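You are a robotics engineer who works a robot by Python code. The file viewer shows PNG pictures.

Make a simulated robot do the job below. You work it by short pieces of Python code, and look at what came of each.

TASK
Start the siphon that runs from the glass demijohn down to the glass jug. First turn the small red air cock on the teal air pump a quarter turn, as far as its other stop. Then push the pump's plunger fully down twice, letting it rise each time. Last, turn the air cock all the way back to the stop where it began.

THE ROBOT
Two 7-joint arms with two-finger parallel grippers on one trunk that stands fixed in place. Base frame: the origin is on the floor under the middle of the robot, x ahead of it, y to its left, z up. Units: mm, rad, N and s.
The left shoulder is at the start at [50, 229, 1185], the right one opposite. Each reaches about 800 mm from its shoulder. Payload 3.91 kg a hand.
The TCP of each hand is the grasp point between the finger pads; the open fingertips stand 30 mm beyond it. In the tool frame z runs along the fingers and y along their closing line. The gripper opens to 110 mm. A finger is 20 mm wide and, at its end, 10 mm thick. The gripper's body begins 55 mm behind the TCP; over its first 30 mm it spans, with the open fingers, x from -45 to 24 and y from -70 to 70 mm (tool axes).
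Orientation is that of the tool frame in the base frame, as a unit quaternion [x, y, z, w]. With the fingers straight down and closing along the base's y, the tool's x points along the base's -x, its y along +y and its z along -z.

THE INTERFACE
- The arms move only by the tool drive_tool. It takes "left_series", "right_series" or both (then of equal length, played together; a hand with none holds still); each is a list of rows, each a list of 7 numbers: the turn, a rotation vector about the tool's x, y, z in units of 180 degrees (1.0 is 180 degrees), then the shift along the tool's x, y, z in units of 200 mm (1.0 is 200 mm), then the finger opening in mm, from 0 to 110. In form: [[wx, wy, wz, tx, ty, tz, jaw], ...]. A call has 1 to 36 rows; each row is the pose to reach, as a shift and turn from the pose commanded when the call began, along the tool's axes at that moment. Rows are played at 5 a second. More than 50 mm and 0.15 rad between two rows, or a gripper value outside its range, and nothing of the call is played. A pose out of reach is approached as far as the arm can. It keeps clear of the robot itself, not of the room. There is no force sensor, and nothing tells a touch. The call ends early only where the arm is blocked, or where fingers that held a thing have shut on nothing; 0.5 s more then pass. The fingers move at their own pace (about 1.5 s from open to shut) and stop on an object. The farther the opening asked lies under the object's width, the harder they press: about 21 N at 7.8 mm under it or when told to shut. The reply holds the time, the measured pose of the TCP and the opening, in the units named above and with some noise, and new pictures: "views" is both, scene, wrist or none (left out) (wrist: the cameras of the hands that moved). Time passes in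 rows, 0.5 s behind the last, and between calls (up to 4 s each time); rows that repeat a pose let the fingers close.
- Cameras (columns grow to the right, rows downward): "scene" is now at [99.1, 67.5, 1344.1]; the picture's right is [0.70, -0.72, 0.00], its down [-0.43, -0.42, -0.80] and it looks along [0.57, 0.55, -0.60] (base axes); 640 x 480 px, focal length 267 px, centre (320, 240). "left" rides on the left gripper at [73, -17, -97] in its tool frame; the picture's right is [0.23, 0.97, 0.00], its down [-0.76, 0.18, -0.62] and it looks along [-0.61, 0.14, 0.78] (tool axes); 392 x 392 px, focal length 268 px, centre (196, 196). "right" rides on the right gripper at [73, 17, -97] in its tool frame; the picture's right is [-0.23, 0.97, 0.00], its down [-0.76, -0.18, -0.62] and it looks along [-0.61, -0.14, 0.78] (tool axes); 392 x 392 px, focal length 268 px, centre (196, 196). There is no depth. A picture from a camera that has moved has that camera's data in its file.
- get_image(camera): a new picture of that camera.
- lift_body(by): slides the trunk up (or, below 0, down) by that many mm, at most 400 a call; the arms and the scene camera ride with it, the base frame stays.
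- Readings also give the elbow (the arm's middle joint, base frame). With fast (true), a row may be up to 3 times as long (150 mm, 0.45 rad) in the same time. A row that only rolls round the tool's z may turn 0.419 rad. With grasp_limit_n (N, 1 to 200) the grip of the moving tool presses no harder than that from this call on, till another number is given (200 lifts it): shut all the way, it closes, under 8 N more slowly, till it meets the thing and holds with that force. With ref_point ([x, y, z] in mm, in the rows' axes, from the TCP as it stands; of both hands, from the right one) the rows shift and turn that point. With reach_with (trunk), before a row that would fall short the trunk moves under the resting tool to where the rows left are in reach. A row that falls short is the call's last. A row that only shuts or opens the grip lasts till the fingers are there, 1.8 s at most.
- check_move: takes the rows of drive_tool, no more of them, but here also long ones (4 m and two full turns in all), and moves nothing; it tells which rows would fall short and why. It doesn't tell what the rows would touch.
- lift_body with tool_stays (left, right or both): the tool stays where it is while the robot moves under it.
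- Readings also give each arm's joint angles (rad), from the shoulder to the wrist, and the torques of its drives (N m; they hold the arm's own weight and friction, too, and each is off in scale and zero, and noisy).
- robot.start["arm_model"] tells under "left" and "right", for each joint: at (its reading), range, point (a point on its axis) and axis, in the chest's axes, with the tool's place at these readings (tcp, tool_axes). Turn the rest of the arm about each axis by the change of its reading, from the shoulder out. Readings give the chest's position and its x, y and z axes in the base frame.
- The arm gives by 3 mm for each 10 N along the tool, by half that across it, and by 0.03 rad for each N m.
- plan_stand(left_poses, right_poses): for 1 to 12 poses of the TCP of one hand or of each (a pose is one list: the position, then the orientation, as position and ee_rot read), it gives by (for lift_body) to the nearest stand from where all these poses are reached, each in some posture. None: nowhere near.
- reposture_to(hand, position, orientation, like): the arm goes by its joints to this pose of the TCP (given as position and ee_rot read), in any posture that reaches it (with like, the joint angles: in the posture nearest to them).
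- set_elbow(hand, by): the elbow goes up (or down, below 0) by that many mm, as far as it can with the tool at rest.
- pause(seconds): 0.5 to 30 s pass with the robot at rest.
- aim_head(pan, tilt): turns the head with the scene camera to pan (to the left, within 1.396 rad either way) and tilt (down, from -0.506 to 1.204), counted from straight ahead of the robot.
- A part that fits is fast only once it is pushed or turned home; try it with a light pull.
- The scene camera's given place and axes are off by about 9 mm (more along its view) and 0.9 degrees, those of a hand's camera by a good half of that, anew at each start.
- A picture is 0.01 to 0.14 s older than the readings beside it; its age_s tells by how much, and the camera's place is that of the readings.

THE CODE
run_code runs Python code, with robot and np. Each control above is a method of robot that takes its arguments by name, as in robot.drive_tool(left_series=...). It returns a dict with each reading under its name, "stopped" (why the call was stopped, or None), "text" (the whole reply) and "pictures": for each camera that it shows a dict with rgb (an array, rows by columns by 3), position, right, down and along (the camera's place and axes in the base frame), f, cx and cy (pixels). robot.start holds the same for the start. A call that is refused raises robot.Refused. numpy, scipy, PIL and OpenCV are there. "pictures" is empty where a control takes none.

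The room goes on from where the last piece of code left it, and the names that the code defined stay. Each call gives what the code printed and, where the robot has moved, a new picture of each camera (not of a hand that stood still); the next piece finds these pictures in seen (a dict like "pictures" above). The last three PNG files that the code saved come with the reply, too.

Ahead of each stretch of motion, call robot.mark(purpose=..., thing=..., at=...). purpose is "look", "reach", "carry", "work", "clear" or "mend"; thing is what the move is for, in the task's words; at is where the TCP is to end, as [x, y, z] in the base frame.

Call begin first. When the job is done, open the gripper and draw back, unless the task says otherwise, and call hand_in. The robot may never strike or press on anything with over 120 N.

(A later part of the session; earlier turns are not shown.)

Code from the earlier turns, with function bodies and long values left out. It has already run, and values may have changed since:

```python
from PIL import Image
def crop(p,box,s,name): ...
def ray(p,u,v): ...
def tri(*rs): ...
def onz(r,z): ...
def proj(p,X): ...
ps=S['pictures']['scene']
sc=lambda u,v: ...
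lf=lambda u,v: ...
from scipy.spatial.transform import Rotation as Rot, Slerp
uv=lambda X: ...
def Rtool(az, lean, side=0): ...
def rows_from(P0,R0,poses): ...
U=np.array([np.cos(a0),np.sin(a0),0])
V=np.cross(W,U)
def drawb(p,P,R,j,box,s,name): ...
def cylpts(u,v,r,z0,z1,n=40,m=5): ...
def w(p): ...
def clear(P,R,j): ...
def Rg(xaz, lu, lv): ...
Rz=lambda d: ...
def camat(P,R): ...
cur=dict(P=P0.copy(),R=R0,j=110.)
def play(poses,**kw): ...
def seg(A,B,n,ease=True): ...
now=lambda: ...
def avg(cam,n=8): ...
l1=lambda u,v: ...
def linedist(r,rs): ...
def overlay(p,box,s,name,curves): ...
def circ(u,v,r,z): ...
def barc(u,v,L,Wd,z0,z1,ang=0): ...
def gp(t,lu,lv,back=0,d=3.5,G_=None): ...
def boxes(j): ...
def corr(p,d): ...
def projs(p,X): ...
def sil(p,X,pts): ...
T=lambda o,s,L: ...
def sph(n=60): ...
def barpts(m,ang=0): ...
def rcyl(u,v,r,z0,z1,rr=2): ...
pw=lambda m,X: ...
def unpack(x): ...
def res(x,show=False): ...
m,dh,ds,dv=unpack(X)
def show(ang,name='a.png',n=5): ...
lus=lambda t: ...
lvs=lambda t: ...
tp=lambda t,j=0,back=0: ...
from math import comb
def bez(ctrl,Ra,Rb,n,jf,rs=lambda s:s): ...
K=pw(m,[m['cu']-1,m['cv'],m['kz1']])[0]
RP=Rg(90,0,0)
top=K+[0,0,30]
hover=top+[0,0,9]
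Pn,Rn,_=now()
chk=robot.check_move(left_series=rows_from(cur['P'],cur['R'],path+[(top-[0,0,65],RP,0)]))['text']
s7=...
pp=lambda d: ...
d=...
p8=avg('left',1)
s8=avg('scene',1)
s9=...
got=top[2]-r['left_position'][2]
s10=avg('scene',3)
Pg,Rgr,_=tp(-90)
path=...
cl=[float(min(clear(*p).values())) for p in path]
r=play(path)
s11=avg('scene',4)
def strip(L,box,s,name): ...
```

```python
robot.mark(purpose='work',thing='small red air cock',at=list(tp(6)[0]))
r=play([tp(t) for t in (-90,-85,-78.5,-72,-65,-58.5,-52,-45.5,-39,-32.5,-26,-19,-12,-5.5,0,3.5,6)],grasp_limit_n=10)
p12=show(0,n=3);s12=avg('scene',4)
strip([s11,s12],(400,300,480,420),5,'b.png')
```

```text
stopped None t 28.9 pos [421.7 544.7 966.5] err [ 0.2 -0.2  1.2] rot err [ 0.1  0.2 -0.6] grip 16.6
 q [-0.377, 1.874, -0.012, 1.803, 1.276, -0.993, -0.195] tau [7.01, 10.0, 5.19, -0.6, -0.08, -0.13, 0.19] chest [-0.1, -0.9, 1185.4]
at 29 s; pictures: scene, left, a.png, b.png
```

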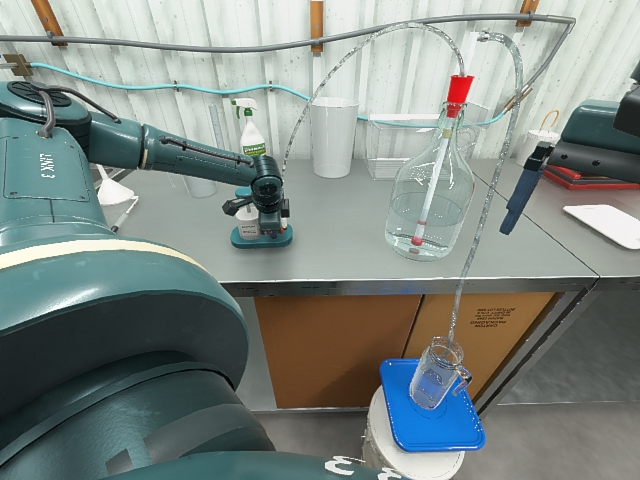

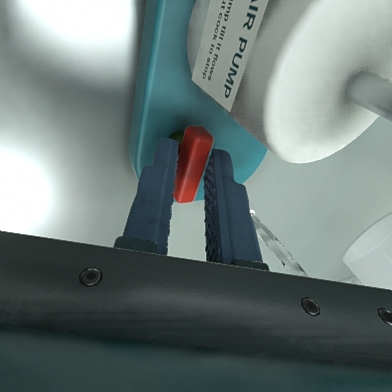

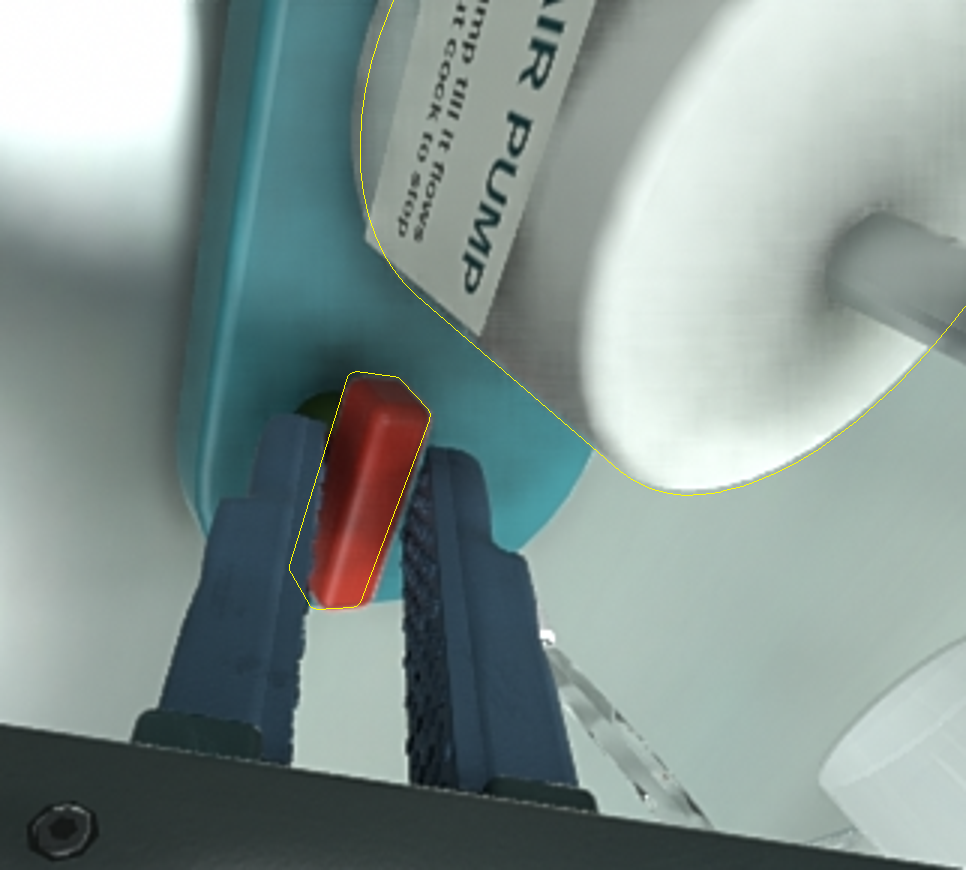

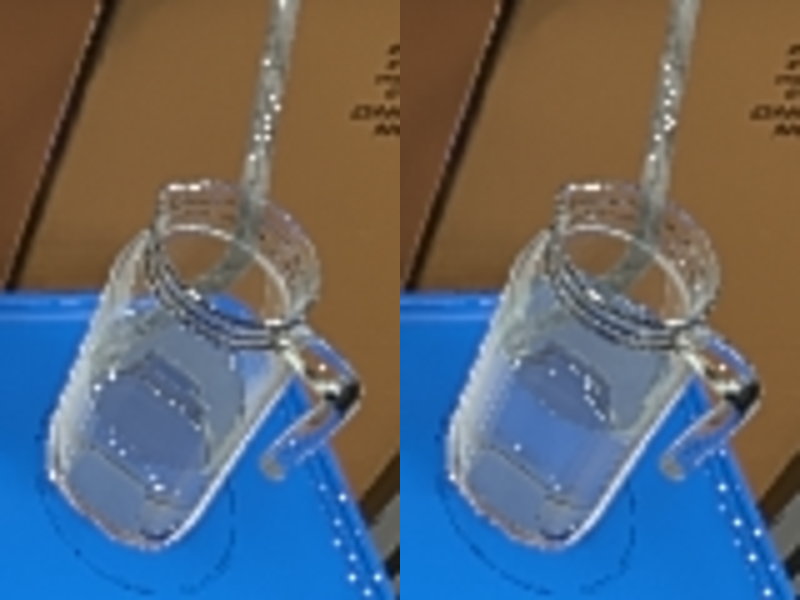

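```python
Pn,Rn,_=now()
end=w([5,-125,1115])[0];Re=Rg(200,0,15)
path=[(Pn,Rn,27)]+bez([Pn,Pn-Rn.apply([0,0,70]),end],Rn,Re,8,lambda s:np.interp(s,[0,.3,1],[27,27,90]))
print([float(min(clear(*p).values())) for p in path])
robot.mark(purpose='clear',thing='small red air cock',at=list(end))
r=play(path)
s13=avg('scene',6)
robot.pause(seconds=3)
s14=avg('scene',6)
show(0)
strip([s12,s13,s14],(400,300,480,420),6,'b.png');strip([ps,s14],(215,165,305,255),7,'c.png')
```

```text
[11.5, 14.1, 18.4, 30.8, 42.8, 51.0, 64.6, 79.3, 89.7]
stopped None t 31.4 pos [ 344.3  464.3 1116.5] err [-1.8  0.2  1.5] rot err [ 0.1 -0.1 -0. ] grip 90.0
 q [0.333, 2.084, -0.274, 2.066, 1.803, -1.312, -0.082] tau [4.22, 9.85, 5.13, -2.1, -0.13, -0.04, -0.09] chest [-0.1, -0.2, 1185.2]
at 34 s; pictures: scene, left, a.png, b.png, c.png
```

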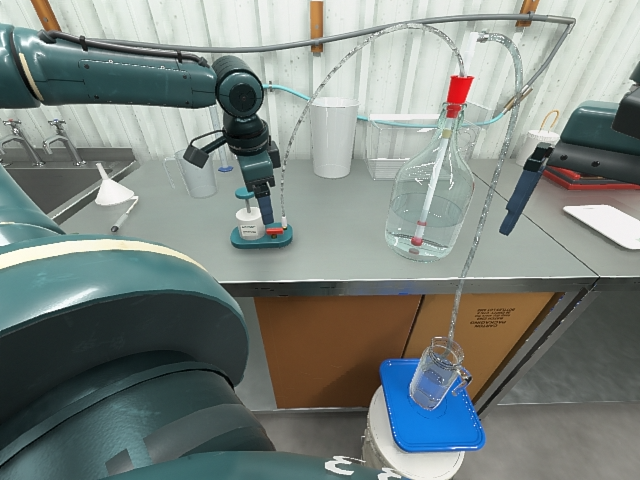

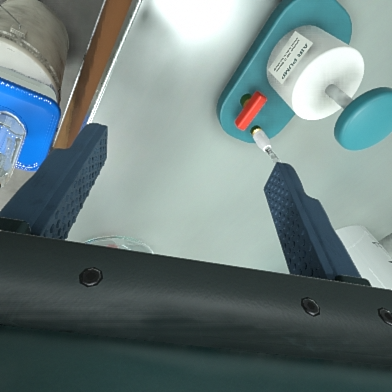

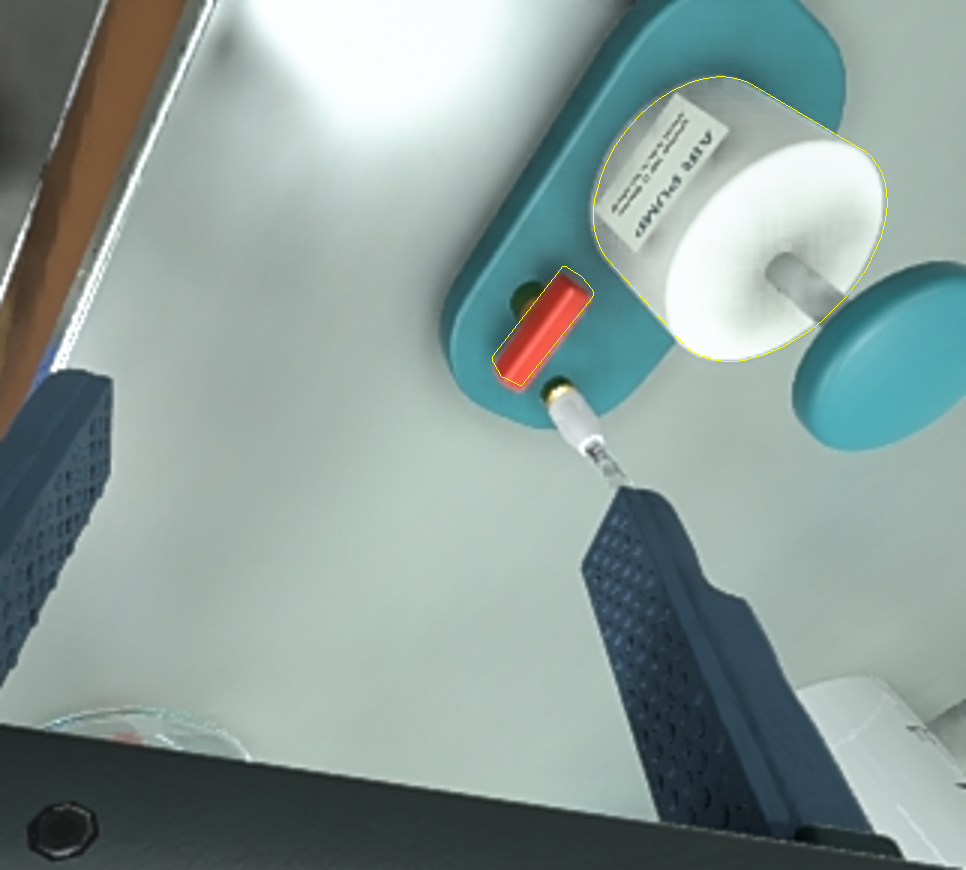

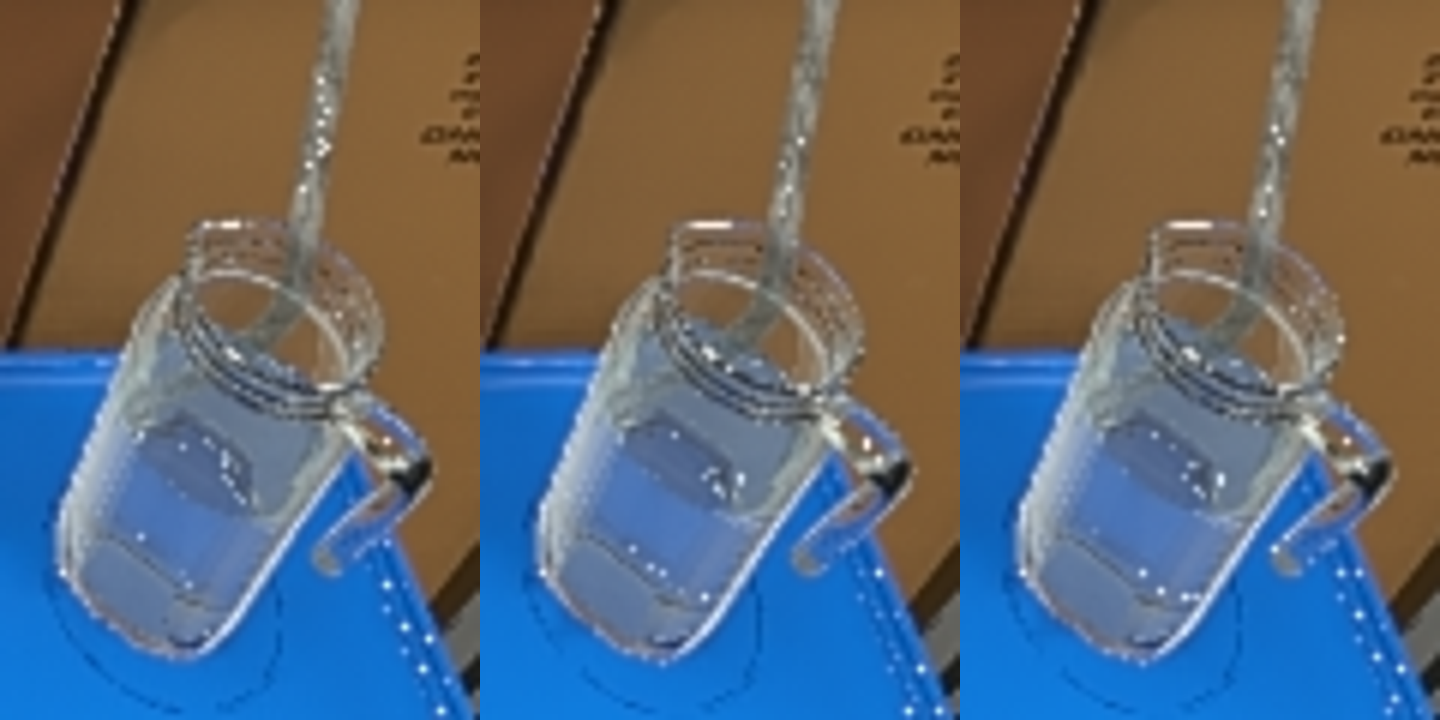

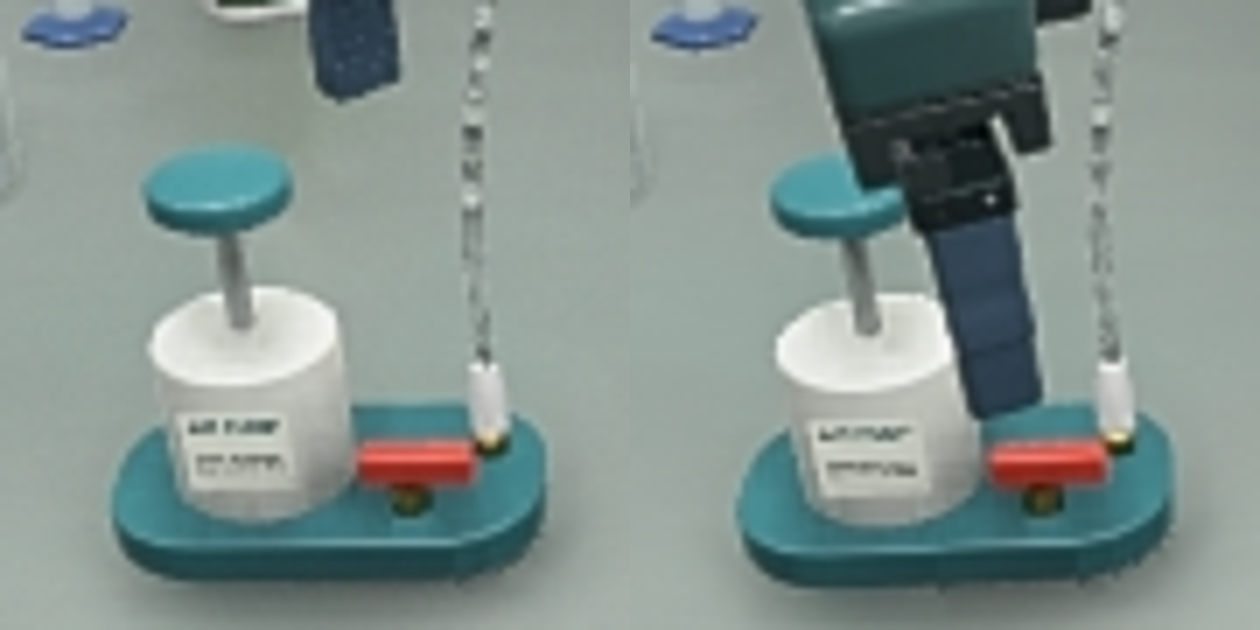

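Request:
hand_in()

```text
Handed in.
```

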